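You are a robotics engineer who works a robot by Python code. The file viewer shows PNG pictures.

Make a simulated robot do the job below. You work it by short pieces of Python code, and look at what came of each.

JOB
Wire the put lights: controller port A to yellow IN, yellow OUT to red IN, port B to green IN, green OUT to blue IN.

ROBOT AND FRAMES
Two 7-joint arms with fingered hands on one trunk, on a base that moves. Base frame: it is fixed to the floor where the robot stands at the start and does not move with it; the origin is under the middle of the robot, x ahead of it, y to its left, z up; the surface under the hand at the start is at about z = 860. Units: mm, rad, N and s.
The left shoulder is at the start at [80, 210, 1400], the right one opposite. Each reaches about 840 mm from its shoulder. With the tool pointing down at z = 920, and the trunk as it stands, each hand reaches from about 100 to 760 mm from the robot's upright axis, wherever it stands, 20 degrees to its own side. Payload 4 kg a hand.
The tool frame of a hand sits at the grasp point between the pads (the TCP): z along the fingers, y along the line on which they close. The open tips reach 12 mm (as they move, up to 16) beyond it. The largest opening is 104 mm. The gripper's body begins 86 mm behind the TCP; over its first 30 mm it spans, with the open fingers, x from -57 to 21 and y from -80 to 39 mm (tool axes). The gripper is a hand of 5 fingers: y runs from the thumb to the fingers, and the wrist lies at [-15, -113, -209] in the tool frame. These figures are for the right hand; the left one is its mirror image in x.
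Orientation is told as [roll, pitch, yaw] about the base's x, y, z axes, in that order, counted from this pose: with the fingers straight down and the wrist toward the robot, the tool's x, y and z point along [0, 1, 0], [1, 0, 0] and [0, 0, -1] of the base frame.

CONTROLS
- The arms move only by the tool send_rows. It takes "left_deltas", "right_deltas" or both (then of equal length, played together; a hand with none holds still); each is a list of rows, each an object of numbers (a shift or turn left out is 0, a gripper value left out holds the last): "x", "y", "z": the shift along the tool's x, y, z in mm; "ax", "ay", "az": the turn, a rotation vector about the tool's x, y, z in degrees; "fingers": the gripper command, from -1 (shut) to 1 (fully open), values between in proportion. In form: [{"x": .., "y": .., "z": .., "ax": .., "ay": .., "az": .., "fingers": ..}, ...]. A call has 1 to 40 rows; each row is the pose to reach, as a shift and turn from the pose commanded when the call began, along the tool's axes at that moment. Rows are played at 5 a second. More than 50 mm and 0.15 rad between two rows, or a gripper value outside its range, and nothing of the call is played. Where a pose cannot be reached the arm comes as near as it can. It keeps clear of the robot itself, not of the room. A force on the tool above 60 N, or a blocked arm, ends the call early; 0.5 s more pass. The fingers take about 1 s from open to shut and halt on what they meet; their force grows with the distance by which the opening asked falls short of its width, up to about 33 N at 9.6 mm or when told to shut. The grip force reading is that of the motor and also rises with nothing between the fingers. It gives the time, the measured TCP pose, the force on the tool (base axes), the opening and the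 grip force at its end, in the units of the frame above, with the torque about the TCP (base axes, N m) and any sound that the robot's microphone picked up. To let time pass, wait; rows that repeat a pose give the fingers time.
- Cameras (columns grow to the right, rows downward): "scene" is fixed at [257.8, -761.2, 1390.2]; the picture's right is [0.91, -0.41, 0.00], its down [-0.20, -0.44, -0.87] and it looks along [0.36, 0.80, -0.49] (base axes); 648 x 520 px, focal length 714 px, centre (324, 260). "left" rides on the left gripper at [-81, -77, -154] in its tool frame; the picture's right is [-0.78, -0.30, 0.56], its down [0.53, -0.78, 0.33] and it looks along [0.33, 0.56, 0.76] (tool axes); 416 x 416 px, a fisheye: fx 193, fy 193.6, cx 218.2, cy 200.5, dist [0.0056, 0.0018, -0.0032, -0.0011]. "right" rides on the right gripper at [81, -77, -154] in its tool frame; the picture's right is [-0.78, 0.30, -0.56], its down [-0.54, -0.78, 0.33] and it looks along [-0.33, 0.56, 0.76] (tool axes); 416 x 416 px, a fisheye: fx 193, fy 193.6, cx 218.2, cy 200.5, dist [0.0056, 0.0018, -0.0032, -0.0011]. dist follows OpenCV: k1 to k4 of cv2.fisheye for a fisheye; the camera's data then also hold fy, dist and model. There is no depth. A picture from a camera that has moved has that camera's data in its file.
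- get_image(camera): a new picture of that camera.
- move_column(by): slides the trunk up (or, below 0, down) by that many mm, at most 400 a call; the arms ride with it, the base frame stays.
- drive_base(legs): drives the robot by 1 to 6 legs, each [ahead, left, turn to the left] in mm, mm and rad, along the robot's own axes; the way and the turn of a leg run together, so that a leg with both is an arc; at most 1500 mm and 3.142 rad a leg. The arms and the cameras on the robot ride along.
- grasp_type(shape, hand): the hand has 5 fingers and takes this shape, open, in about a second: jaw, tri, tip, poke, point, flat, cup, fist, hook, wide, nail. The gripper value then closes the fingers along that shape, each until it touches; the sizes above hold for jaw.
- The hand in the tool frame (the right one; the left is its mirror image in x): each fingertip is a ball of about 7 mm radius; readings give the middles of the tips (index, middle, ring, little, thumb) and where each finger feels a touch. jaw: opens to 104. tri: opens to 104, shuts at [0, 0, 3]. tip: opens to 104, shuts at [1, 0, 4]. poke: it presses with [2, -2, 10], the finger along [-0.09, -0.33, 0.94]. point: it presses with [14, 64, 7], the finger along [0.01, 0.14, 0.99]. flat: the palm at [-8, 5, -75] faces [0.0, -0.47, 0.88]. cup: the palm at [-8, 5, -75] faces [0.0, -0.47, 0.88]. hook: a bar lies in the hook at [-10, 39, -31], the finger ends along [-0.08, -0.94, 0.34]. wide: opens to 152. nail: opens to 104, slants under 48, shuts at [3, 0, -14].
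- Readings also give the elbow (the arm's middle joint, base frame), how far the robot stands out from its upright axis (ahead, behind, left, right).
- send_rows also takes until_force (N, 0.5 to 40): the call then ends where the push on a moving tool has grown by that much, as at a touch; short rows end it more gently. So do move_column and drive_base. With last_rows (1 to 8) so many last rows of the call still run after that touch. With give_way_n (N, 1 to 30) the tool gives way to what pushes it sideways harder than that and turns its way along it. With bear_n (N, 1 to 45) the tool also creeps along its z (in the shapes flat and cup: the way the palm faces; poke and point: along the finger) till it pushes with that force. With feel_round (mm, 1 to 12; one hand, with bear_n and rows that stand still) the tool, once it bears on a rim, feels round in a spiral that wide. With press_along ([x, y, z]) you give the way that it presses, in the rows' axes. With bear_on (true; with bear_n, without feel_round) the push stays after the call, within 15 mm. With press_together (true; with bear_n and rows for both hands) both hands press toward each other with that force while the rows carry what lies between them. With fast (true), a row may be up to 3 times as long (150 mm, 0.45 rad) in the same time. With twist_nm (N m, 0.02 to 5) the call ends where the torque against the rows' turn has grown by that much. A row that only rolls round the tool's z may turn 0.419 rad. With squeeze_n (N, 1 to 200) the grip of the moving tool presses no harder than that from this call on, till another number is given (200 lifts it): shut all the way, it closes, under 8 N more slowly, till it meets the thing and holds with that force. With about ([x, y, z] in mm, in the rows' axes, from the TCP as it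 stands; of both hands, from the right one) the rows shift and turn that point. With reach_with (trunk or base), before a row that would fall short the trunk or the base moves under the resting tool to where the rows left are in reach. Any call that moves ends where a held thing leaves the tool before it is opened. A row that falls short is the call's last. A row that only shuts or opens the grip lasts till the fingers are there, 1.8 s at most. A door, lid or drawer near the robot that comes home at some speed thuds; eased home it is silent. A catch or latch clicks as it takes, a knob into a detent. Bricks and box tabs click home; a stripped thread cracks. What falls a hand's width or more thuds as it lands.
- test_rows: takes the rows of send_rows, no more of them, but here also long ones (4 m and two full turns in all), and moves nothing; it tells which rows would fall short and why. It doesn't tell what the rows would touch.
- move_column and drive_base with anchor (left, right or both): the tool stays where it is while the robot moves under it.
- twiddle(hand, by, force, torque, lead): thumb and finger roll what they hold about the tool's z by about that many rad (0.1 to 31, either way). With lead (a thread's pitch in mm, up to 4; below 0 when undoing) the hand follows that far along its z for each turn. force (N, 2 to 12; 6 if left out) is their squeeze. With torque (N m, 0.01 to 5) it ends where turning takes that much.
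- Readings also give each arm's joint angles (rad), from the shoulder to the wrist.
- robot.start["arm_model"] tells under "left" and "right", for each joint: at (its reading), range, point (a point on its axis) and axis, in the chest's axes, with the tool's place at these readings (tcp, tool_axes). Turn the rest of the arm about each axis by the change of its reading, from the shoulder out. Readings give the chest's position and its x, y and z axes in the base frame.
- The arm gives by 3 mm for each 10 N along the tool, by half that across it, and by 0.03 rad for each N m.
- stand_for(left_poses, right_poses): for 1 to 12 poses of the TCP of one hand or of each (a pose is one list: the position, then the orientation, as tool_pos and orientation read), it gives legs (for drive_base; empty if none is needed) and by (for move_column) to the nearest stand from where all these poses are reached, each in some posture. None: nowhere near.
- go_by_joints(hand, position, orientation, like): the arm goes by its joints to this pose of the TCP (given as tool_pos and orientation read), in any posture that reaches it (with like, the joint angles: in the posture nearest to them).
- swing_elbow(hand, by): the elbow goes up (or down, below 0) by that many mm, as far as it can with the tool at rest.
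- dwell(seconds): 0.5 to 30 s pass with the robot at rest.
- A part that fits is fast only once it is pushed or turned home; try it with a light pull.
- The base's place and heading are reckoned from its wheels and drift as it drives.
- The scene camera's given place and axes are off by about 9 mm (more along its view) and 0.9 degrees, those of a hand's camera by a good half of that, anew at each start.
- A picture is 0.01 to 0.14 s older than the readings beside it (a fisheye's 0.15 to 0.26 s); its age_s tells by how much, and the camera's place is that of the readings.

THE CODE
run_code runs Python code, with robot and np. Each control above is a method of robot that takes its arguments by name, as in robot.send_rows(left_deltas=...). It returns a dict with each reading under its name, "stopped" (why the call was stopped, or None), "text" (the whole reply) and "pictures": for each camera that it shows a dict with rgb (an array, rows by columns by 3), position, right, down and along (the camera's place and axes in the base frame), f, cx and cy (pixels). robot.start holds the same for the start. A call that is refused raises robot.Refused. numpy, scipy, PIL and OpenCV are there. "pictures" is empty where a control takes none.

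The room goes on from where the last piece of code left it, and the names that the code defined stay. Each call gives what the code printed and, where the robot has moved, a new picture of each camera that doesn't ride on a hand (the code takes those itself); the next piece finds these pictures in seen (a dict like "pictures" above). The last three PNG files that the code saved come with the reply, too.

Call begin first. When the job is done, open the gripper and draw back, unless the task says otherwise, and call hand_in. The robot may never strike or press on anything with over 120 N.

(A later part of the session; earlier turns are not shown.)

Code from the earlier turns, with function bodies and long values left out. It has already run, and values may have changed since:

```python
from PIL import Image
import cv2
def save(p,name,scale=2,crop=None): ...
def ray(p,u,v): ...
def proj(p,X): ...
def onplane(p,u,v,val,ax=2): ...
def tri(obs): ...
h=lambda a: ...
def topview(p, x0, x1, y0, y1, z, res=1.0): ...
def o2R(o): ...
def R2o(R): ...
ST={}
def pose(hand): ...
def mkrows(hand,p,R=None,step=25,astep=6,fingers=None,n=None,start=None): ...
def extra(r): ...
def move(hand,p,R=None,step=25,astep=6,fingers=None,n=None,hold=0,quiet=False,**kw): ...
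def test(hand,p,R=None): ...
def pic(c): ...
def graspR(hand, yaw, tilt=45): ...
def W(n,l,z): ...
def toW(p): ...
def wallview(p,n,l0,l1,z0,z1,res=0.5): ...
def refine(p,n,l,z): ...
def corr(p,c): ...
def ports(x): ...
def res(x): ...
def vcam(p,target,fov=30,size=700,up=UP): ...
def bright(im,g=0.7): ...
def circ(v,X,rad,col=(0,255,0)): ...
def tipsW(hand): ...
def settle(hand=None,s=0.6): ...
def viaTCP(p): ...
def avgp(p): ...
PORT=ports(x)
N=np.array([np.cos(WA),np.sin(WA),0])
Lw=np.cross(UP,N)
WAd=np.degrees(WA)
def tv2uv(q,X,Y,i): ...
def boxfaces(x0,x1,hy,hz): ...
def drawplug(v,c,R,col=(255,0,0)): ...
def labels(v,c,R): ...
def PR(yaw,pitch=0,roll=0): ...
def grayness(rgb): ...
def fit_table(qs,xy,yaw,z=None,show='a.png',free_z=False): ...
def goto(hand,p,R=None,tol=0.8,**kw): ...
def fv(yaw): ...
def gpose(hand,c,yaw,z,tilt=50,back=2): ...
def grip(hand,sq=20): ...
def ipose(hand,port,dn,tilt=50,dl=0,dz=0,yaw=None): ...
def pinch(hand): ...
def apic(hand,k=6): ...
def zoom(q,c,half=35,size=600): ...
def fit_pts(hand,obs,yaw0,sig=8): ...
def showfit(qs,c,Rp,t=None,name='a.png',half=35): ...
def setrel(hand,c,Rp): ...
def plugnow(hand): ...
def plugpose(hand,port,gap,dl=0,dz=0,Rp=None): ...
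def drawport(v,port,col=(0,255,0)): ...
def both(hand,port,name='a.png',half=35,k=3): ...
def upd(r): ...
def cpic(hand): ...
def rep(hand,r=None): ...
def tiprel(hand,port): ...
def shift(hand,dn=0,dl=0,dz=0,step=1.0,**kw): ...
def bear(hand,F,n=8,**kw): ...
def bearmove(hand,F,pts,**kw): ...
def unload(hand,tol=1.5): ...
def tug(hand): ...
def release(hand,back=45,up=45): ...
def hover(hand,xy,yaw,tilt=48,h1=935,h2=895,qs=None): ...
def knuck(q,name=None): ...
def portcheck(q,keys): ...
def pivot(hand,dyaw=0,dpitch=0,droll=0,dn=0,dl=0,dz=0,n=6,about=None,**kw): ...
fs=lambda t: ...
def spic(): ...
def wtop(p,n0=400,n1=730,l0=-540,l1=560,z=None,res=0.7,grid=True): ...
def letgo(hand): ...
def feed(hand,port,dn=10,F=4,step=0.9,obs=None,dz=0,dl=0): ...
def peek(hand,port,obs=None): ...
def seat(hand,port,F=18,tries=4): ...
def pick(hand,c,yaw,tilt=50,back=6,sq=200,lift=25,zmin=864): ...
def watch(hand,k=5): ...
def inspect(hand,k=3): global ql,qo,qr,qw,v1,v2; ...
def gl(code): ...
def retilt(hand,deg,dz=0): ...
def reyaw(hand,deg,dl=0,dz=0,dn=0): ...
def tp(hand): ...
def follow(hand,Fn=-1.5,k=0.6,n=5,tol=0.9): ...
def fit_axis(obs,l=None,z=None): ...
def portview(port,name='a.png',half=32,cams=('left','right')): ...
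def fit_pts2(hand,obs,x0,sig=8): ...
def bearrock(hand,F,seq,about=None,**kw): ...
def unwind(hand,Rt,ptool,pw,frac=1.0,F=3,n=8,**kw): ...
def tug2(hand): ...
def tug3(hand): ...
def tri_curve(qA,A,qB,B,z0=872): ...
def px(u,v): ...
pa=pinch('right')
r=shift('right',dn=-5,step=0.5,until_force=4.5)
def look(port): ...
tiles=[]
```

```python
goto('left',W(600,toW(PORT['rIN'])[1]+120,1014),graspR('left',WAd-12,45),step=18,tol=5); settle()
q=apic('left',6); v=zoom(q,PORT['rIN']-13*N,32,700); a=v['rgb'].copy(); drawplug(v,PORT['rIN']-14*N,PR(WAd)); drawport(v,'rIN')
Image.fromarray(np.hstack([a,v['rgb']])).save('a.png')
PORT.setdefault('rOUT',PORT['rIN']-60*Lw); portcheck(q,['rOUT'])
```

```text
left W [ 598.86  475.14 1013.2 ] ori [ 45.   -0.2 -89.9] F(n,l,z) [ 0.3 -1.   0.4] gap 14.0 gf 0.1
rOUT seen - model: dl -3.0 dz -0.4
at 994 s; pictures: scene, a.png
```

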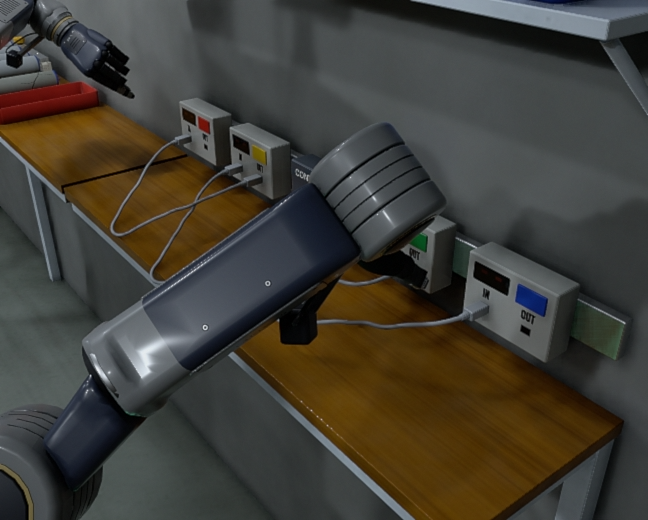

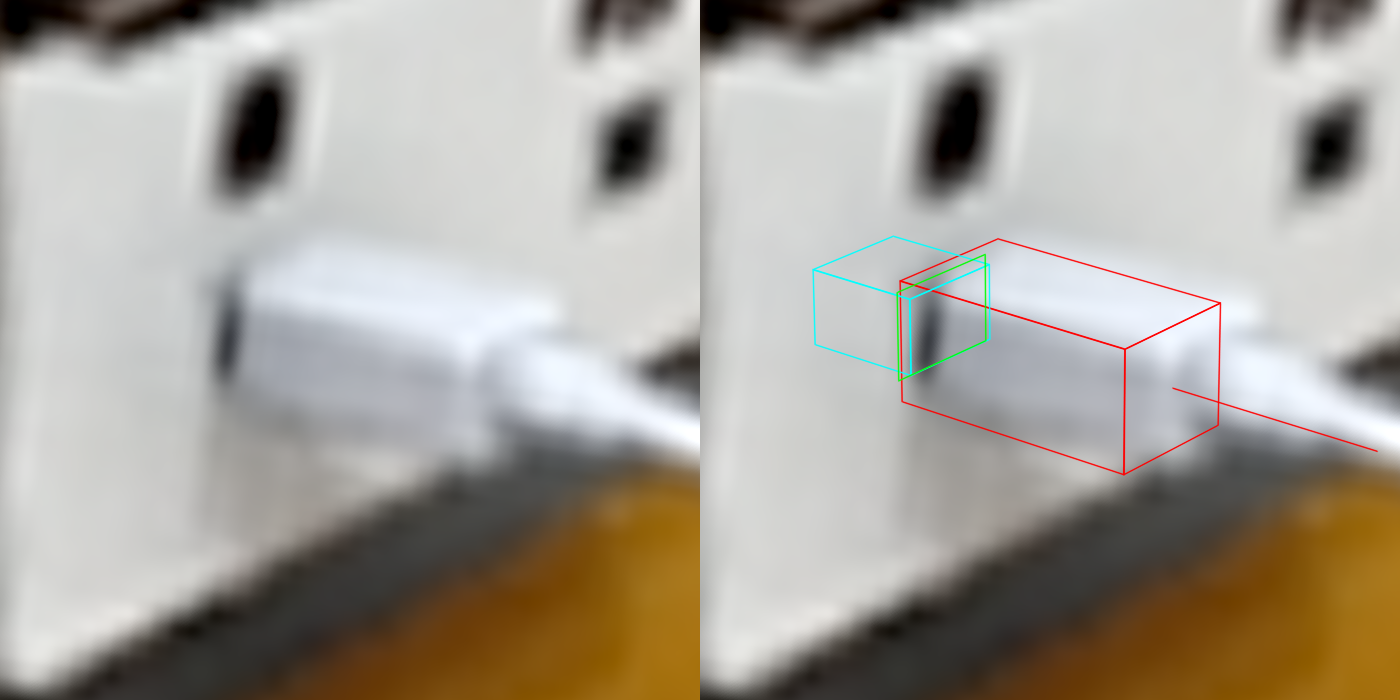

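```python
Rg=graspR('left',WAd-5,60); lr=351.5
print(test('left',W(641,lr,942.5)-Rg@np.array([0,0,4.0]),Rg))
goto('left',W(595,lr+10,990)-Rg@np.array([0,0,4.0]),Rg,step=15,astep=3,tol=3,fingers=-0.45)
goto('left',W(622,lr,965)-Rg@np.array([0,0,4.0]),Rg,step=8); settle()
q=apic('left',4); v=zoom(q,PORT['rIN']-13*N,32,700); a=v['rgb'].copy(); drawplug(v,W(647.5,lr,942.5),PR(WAd))
Image.fromarray(np.hstack([a,v['rgb']])).save('a.png'); save(cpic('left'),'cam.png',2); tp('left'); print(toW(np.array(ST['left_elbow'])))
```

```text
every row is in reach
left fingertips at the last pose, as now bent (base frame): [[555.0, 463.0, 944.0], [513.0, 476.0, 976.0], [514.0, 480.0, 995.0], [514.0, 481.0, 1007.0], [550.0, 494.0, 944.0]]
left W [592.49 359.48 992.5 ] ori [ 60.3   0.  -82.6] F(n,l,z) [0.1 0.7 0.2] gap 26.9 gf 0.0
left W [618.77 351.85 967.3 ] ori [ 60.    0.  -83.1] F(n,l,z) [-0.1 -0.6  0. ] gap 26.9 gf 0.0
tips [array([620.2, 329.9, 965.8]), array([622.7, 372.2, 965.9])] [0.3, 20.7, 4.0] [-0.4, -21.7, 2.7]
[243.43 290.44 993.2 ]
at 999 s; pictures: scene, a.png, cam.png
```

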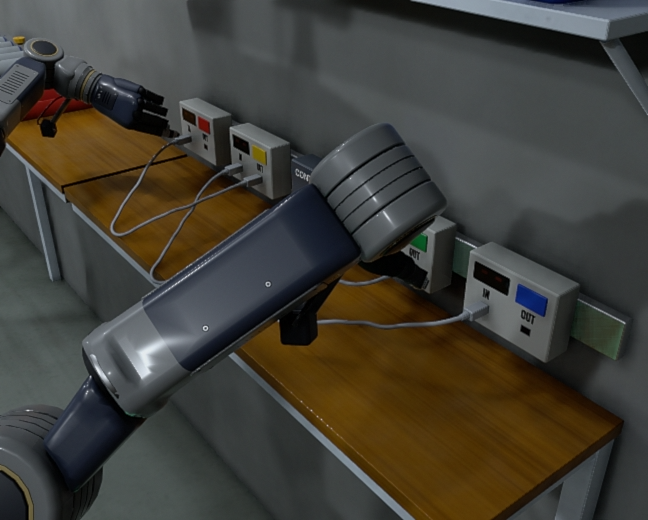

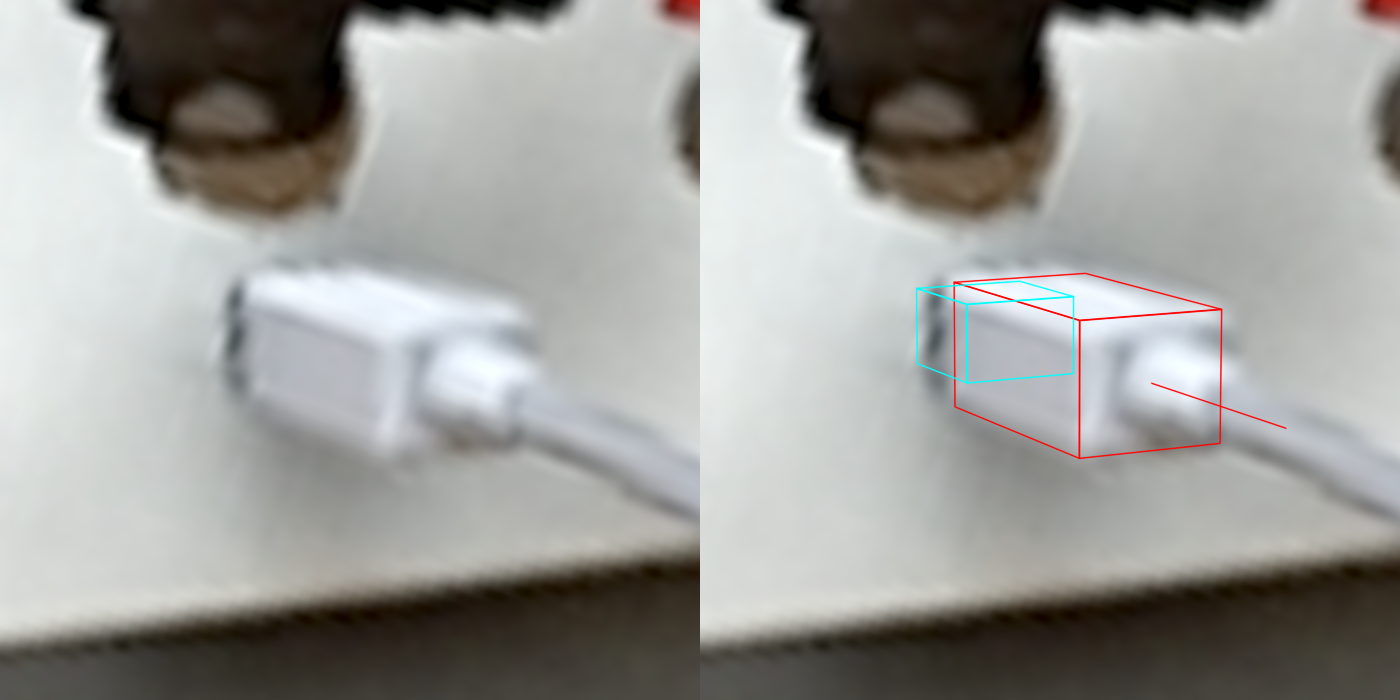

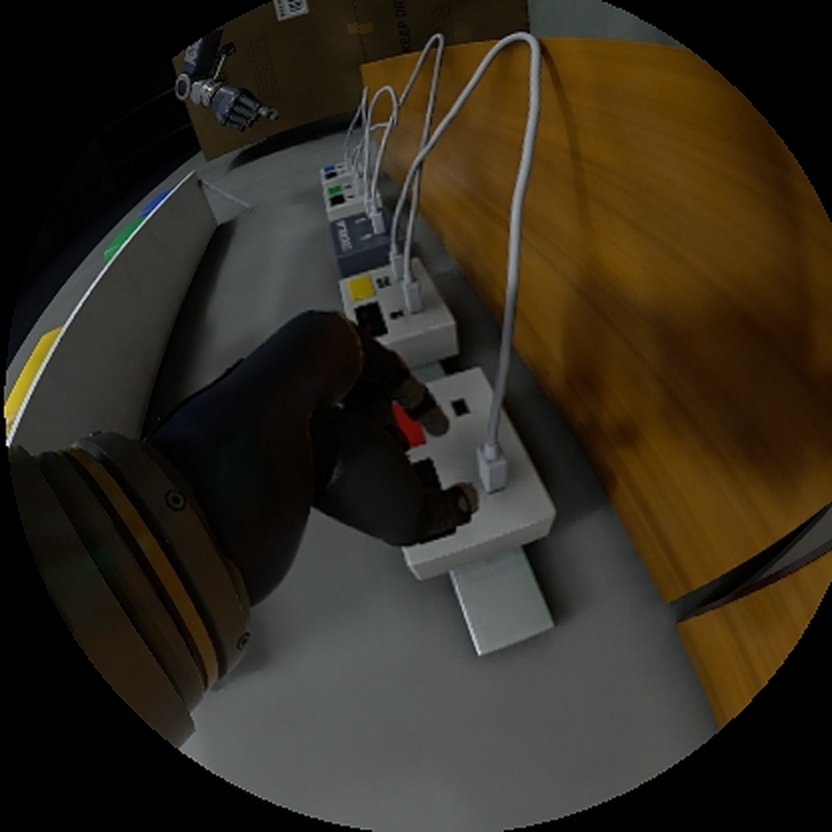

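```python
def repress(hand,l,z=942.8,F=22):
    Rg=graspR(hand,WAd+(5 if hand=='right' else -5),60)
    move(hand,W(634,l,950)-Rg@np.array([0,0,4.0]),Rg,step=5,quiet=True,until_force=4); extra(ST) if ST['stopped'] else None
    if ST['stopped']: return
    goto(hand,W(640,l,z)-Rg@np.array([0,0,4.0]),Rg,step=3); tp(hand)
    r=upd(robot.send_rows(**{hand+'_deltas':[{'fingers':-1}]*2},squeeze_n=6)); rep(hand); extra(r); tp(hand)
    r=bearmove(hand,4,[(0,0)]*3); tp(hand)
    r=upd(robot.send_rows(**{hand+'_deltas':[{'fingers':-1}]*2},squeeze_n=200)); rep(hand); tp(hand)
    r=bearmove(hand,12,[(0,0)]*4); tp(hand)
    Fm=toW(r[hand+'_ft_force']); dl,dz=np.clip(Fm[1:]*0.6,-1.5,1.5)
    r=bearmove(hand,F,[(dl*s,dz*s) for s in (.25,.5,.75,1,1,1,1)]); tp(hand)
repress('left',351.2,F=24)
v=zoom(apic('left',3),PORT['rIN']-13*N,32,700); Image.fromarray(v['rgb']).save('a.png')
```

```text
left W [636.63 351.17 944.6 ] ori [ 59.9  -0.1 -82.8] F(n,l,z) [ 0.1  0.3 -0.2] gap 26.9 gf 0.0
tips [array([638.4, 330.2, 942.9]), array([640.7, 372.6, 942.9])] [0.3, 20.7, 4.0] [-0.4, -21.7, 2.7]
left W [636.68 350.95 944.6 ] ori [ 59.9  -0.1 -82.8] F(n,l,z) [ 0.4 -0.5  0.7] gap 9.7 gf 6.3
  > left_touch: [[-0.9, 6.4, 3.8], -, -, -, [-0.9, -7.6, 3.9]]
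tips [array([638. , 339.3, 941.1]), array([639.5, 364. , 942.5])] [-1.9, 11.5, 3.8] [-1.0, -13.2, 2.5]
left W [637.24 351.65 945.6 ] ori [ 59.9  -0.1 -82.8] F(n,l,z) [-3.3 -0.2 -0.8] gap 9.6 gf 5.9
  > left_touch: [[-1.5, 7.4, 4.2], -, -, -, [0.0, -7.9, 3.7]]
tips [array([638.6, 340. , 942.1]), array([641.4, 363.9, 944. ])] [-1.9, 11.5, 3.8] [0.2, -12.6, 3.4]
left W [636.82 352.56 944.6 ] ori [ 60.2  -0.3 -82.7] F(n,l,z) [-2.5  0.8  1.4] gap 7.7 gf 32.8
tips [array([638.3, 341. , 942.9]), array([639. , 364.7, 943.2])] [-0.3, 11.4, 3.0] [-0.6, -12.3, 1.7]
left W [638.86 352.52 945.4 ] ori [ 59.9  -0.4 -82.8] F(n,l,z) [-10.6   2.6   1.4] gap 8.0 gf 32.5
  > left_touch: [[-1.8, 8.9, 3.7], -, -, -, [-0.8, -6.1, 3.2]]
tips [array([641.4, 339.6, 942.8]), array([641.1, 362.9, 943.5])] [-0.5, 12.6, 4.5] [-0.9, -10.5, 2.1]
left W [642.21 354.26 945.3 ] ori [ 59.6  -0.5 -83. ] F(n,l,z) [-22.3   2.9   1.5] gap 9.6 gf 33.5
  > left_touch: [[-1.0, 10.9, 3.8], -, -, -, [-2.0, -4.6, 2.3]]
tips [array([643. , 340.3, 942.4]), array([643.2, 362. , 942.7])] [-1.6, 13.8, 3.3] [-2.0, -7.8, 1.5]
at 1008 s; pictures: scene, a.png
```

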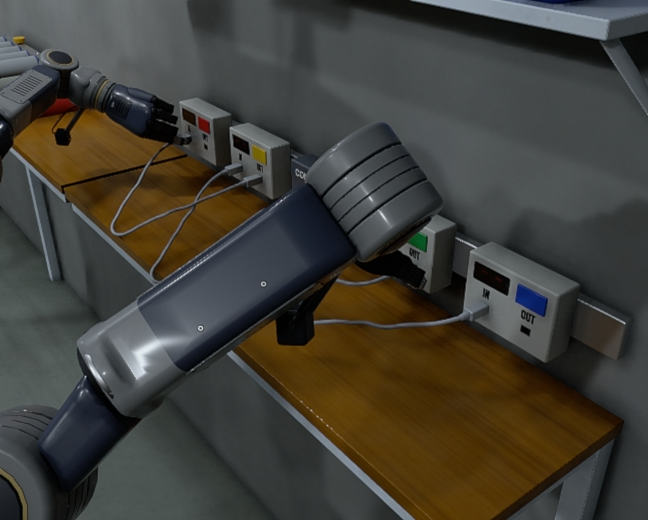

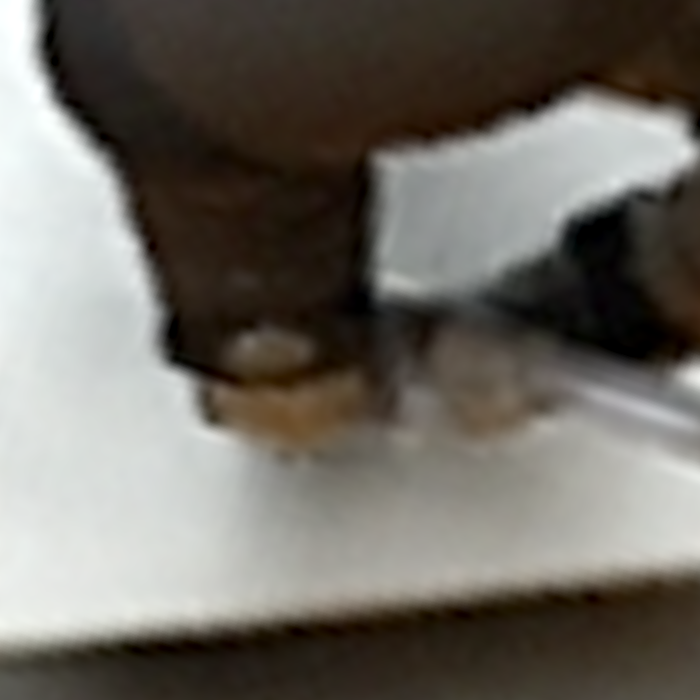

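```python
unload('left',tol=2); tp('left')
pa=pinch('left'); r=shift('left',dn=-5,step=0.5,until_force=5); print('pinch moved',toW(pinch('left')-pa)); tp('left')
unload('left',tol=2)
r=bearmove('left',10,[(0,0)]*4); unload('left',tol=2)
release('left',back=45,up=45)
goto('left',W(600,toW(PORT['rIN'])[1]+120,1014),graspR('left',WAd-12,45),step=15,astep=3,tol=5); settle()
q=apic('left',6); v=zoom(q,PORT['rIN']-13*N,32,700); a=v['rgb'].copy(); drawplug(v,PORT['rIN']-14*N,PR(WAd)); drawport(v,'rIN')
Image.fromarray(np.hstack([a,v['rgb']])).save('a.png')
```

```text
unloaded [-0.79  1.39 -0.14]
tips [array([643.3, 340.1, 943.3]), array([641.6, 361.3, 942.9])] [0.3, 13.5, 4.5] [-1.8, -7.5, 1.5]
left W [640.1 354.  945.5] ori [ 60.1  -0.3 -82.8] F(n,l,z) [ 1.4 -0.5 -1. ] gap 8.5 gf 33.4
  > left_touch: [[-1.2, 11.5, 3.5], -, -, -, [-0.7, -3.9, 2.1]]
  > stopped in row 6 (left hand): the force on the tool changed by as much as was asked; the commanded pose now lies on the row's line, as far along as the tool got
pinch moved [-0.07  0.27  0.6 ]
tips [array([643. , 340.2, 943.6]), array([641.8, 361.8, 943.7])] [0.3, 13.5, 4.5] [-1.0, -7.9, 1.7]
unloaded [-1.49 -0.57 -0.98]
left W [640.29 354.88 946.3 ] ori [ 59.9  -0.3 -82.9] F(n,l,z) [-8.5 -0.  -1.9] gap 8.5 gf 32.5
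  > left_touch: [[-1.0, 10.8, 4.6], -, -, -, [-1.9, -3.4, 2.6]]
unloaded [ 0.19  1.67 -0.13]
left W [639.1  354.11 945.1 ] ori [ 60.2  -0.3 -82.8] F(n,l,z) [-0.3 -0.3  0.1] gap 28.5 gf 0.0
left W [595.82 354.05 989.6 ] ori [ 60.2  -0.3 -82.8] F(n,l,z) [0.1 0.2 0.4] gap 28.5 gf 0.0
left W [ 599.64  474.05 1015.8 ] ori [ 44.7  -0.1 -89.7] F(n,l,z) [ 0.7 -0.2  0. ] gap 28.5 gf 0.0
at 1027 s; pictures: scene, a.png
```

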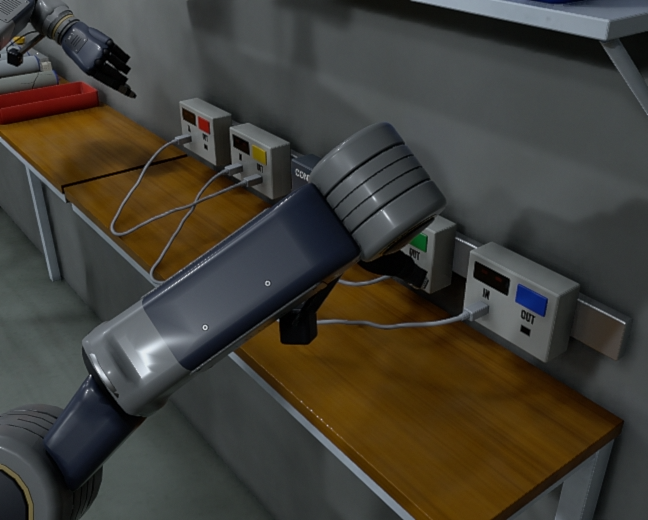

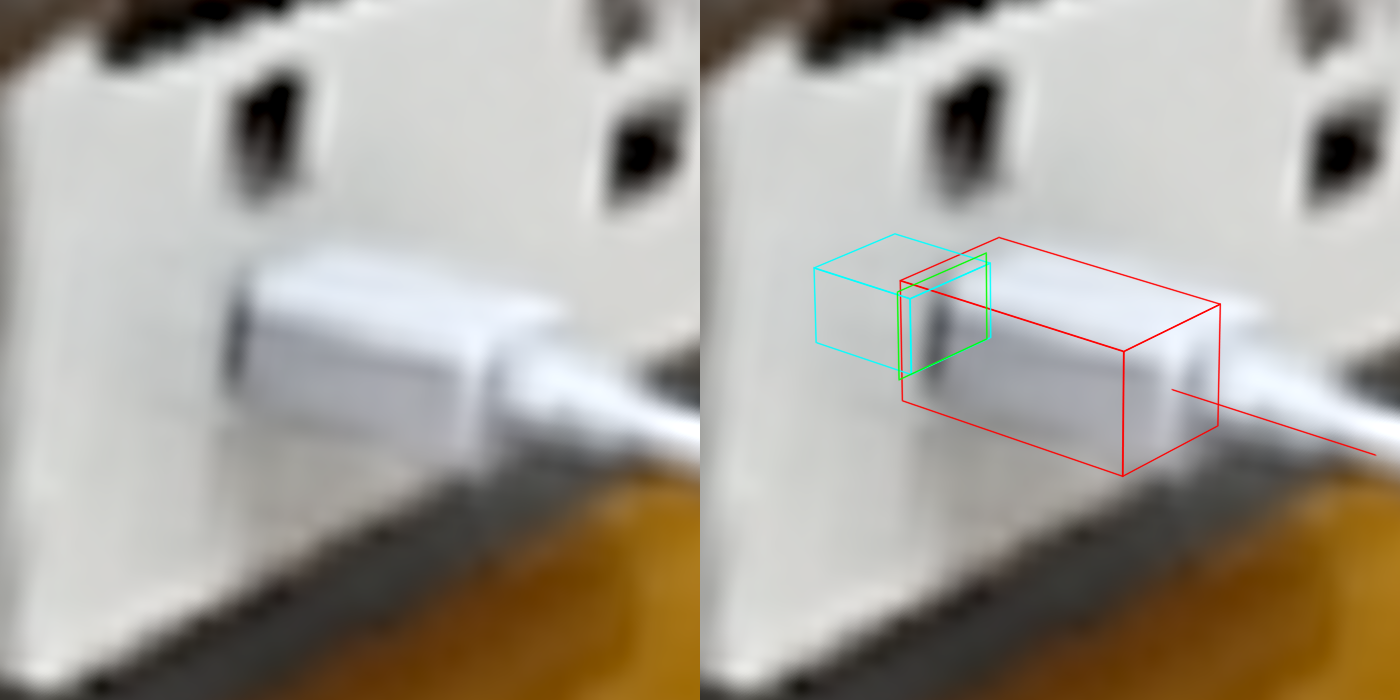

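```python
goto('left',W(500,480,1080),graspR('left',WAd,42),step=15,astep=3,tol=5)
tiles=[]
def lookR(port):
    q=apic('right',4); v=zoom(q,PORT[port]-13*N,32,450); a=v['rgb'].copy(); drawplug(v,PORT[port]-14*N,PR(WAd)); cv2.putText(a,port,(8,28),0,0.9,(255,0,0),2); tiles.append(np.vstack([a,v['rgb']]))
Rr=graspR('right',WAd+12,45)
goto('right',W(585,-315,1030),Rr,step=18,astep=3,tol=6)
for port in ('gIN','yOUT','yIN','rIN'):
    pt=W(598,toW(PORT[port])[1]-122,1015); tx=test('right',pt,Rr)
    if 'every row' not in tx: print(port,tx); break
    goto('right',pt,Rr,step=20,tol=5); settle(); lookR(port)
Image.fromarray(np.hstack(tiles)).save('a.png')
```

```text
left W [ 498.28  481.73 1082.  ] ori [ 42.   0. -78.] F(n,l,z) [-0.3 -0.5  0.3] gap 28.5 gf 0.0
right W [ 583.96 -317.29 1031.1 ] ori [-45.1  -0.3 114. ] F(n,l,z) [ 0.9  0.4 -0.6] gap 29.3 gf 0.1
right W [ 598.31 -309.14 1016.2 ] ori [-44.8  -0.2 114. ] F(n,l,z) [ 0.9 -0.4  0.2] gap 29.3 gf 0.0
right W [ 599.77  -10.2  1015.3 ] ori [-45.1   0.2 114. ] F(n,l,z) [-0.3  0.3  0.1] gap 29.3 gf 0.1
right W [ 596.25   52.56 1013.1 ] ori [-45.    0.3 114.5] F(n,l,z) [ 0.1 -0.2 -0.2] gap 29.3 gf 0.1
right W [ 596.35  232.49 1015.2 ] ori [-45.2  -0.3 114. ] F(n,l,z) [0.3 0.6 0.1] gap 29.3 gf 0.1
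at 1043 s; pictures: scene, a.png
```

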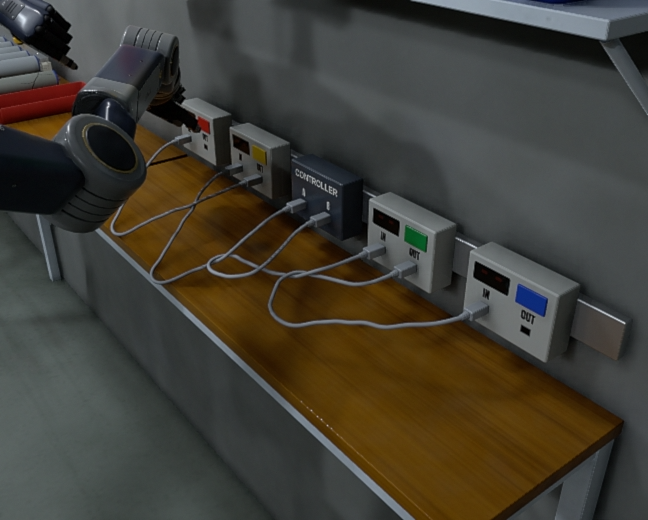

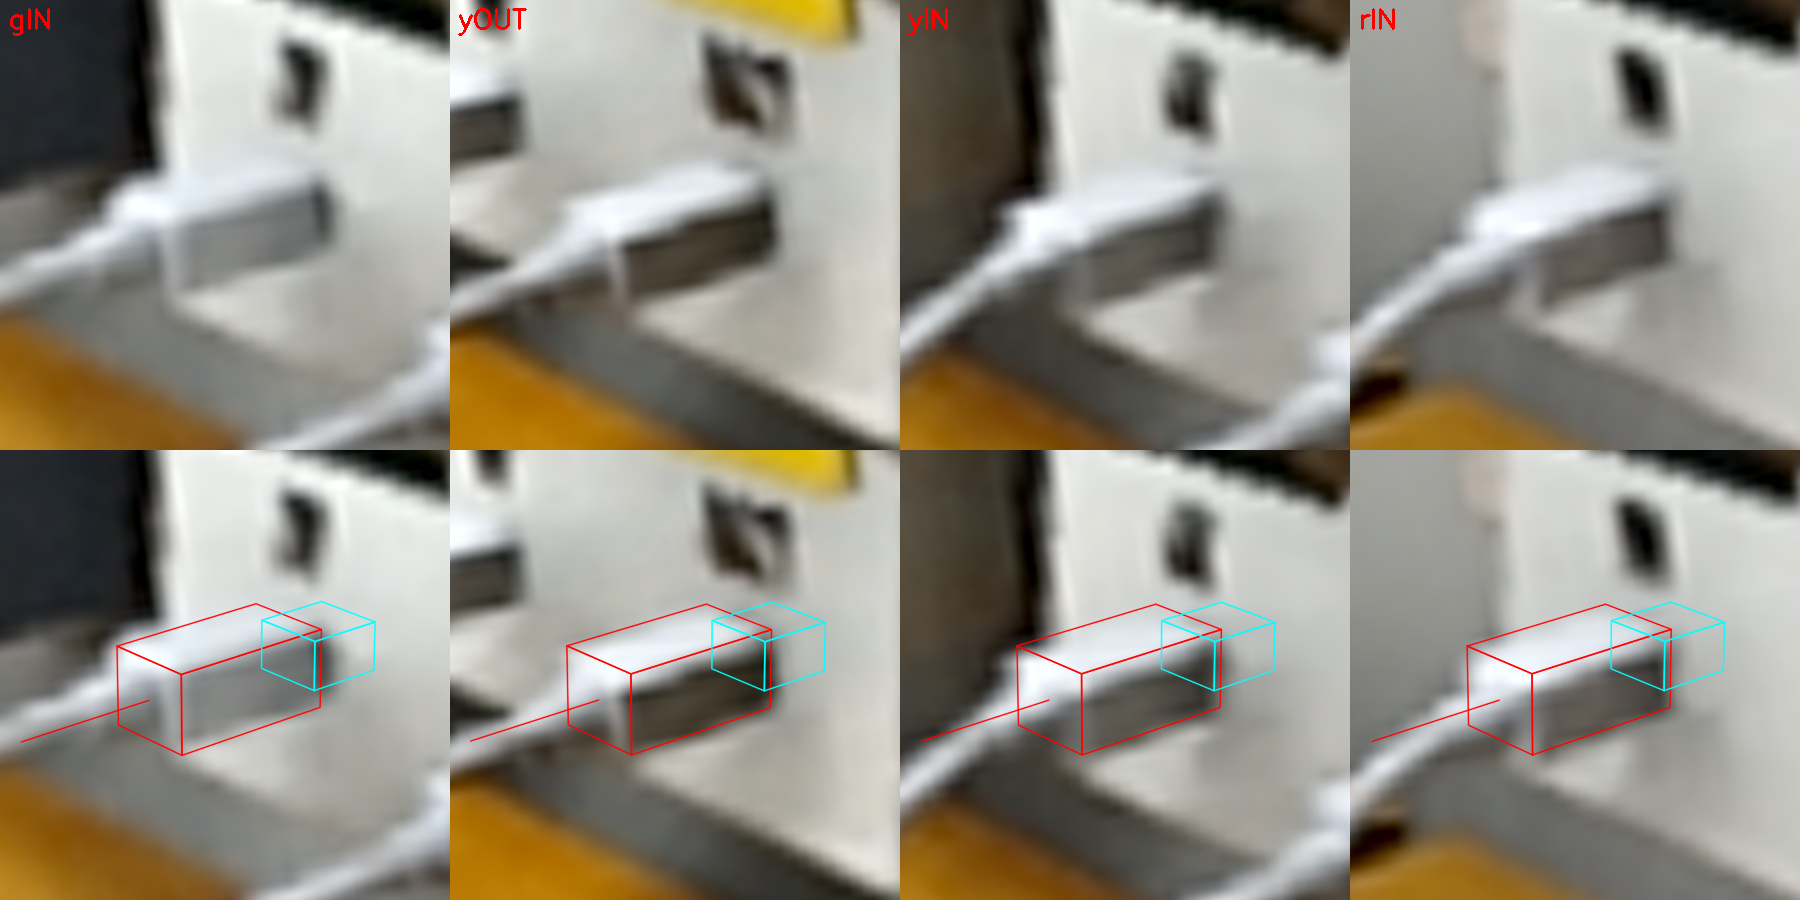

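```python
goto('right',W(500,150,1070),graspR('right',WAd+5,42),step=18,tol=8)
goto('right',W(430,-200,1100),graspR('right',WAd,35),step=22,astep=3,tol=8,fingers=1)
goto('left',W(430,330,1100),graspR('left',WAd,35),step=18,astep=3,tol=8,fingers=1)
r=settle(s=3); extra(r); print(r['text'][:600])
save(cpic('left'),'l.png',2); save(cpic('right'),'r.png',2)
v=zoom(spic(),W(600,-20,920),380,1300); Image.fromarray(v['rgb'][250:1000]).save('a.png')
```

```text
right W [ 500.79  149.61 1070.7 ] ori [-42.2   0.  106.9] F(n,l,z) [-0.8 -0.9  0.4] gap 29.3 gf 0.0
right W [ 430.43 -198.28 1101.  ] ori [-35.1   0.  102.2] F(n,l,z) [-0.5 -0.7  0.3] gap 96.9 gf 0.1
left W [ 430.73  328.64 1099.8 ] ori [ 35.1   0.2 -77.8] F(n,l,z) [ 0.3  0.3 -0.3] gap 96.7 gf 0.0
t: 1055.3
left_tool_pos: [351.6, 412.2, 1099.9]
left_orientation: [0.612, 0.004, -1.357]
left_ft_force: [-0.5, 0.5, 0.0]
left_mean force: [0.1, -0.18, -0.08]
left_ft_torque: [0.0, 0.01, 0.0]
left_finger_gap: 96.7
left_finger_force: 0.0
left_shape: tip
left_fingertips: [[-0.2, 57.8, 3.2], [9.3, -2.8, -46.7], [24.9, -7.0, -55.4], [36.1, -8.2, -62.3], [-0.5, -59.1, 1.6]]
left_joint angles: [1.574, 0.817, -0.572, 1.88, 1.599, -1.962, -1.552]
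left_elbow: [68.6, 417.2, 1032.6]
right_tool_pos: [462.7, -103.2, 1103.1]
right_orientation: [-0.613, 0.001, 1.784]
right_ft_force: [0.2, -0.2, 0.3]
right_mea
at 1056 s; pictures: scene, l.png, r.png, a.png
```

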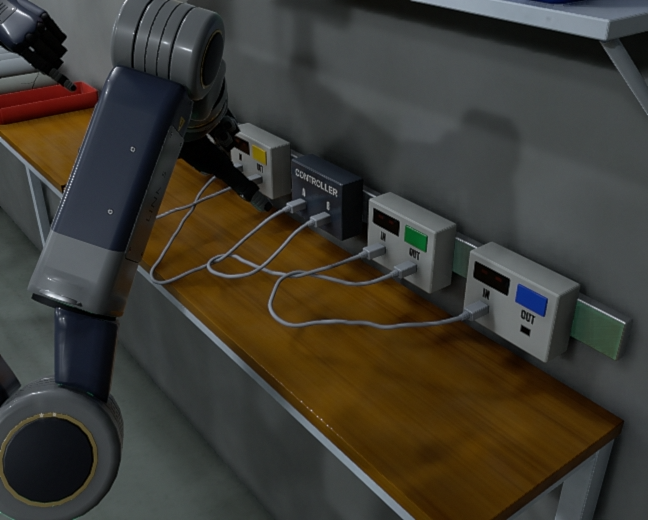

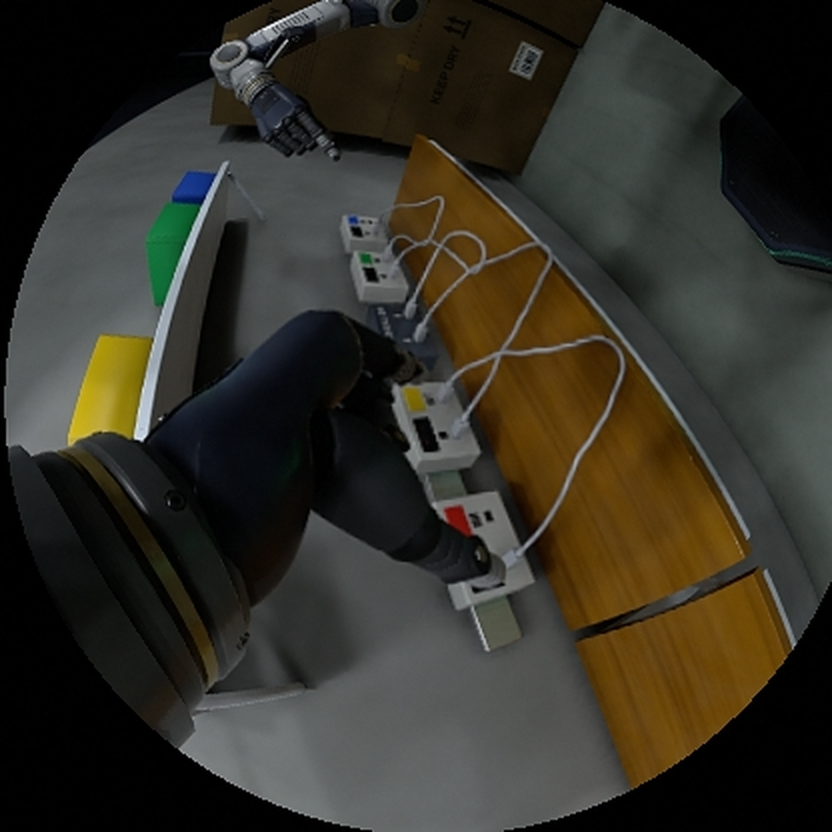

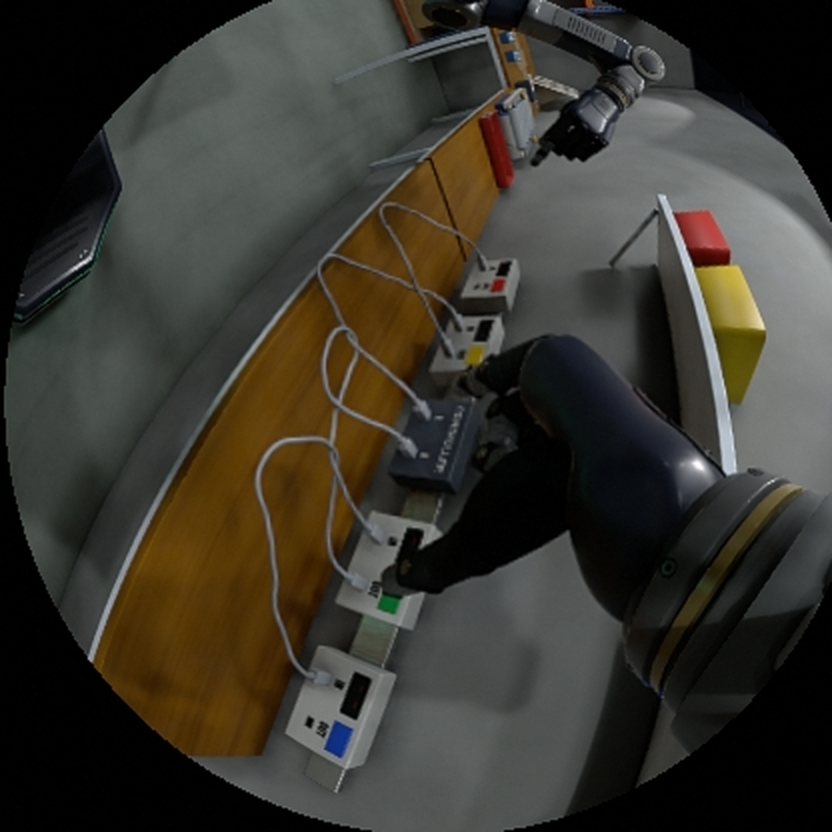

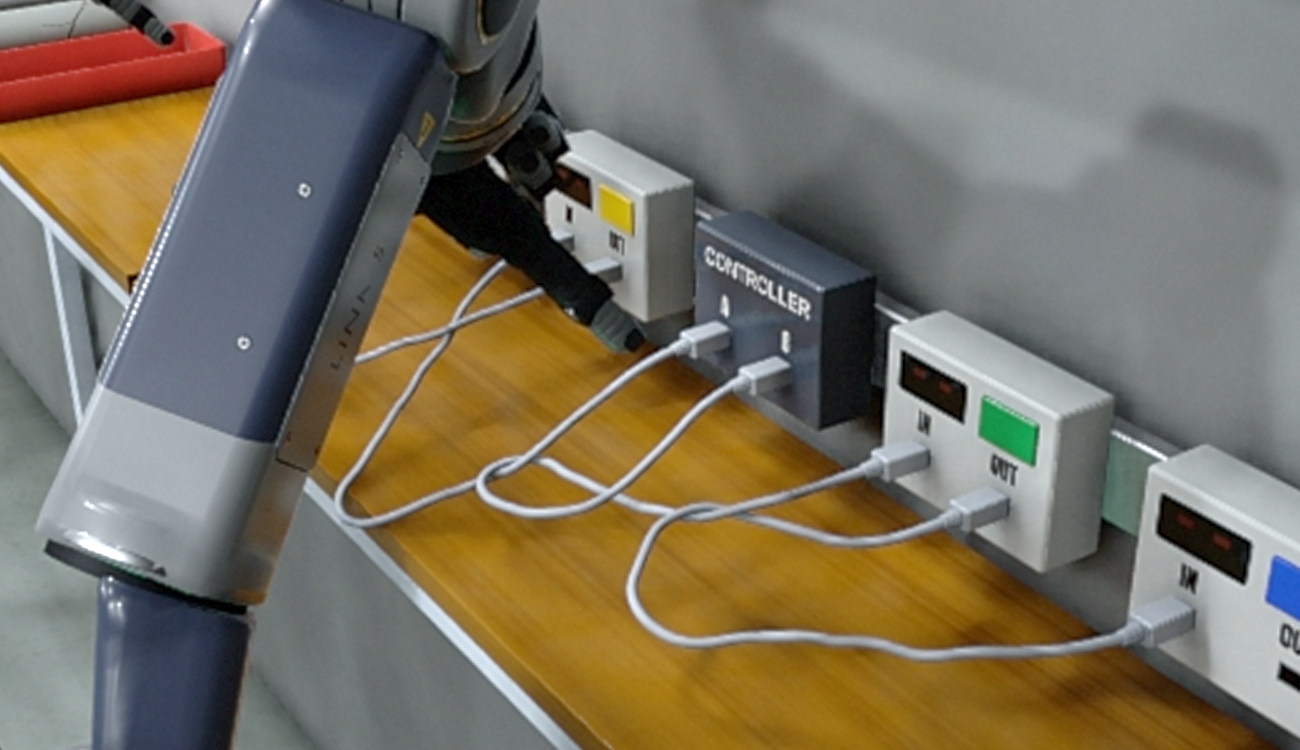

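Request:
hand_in()

```text
Handed in.
```

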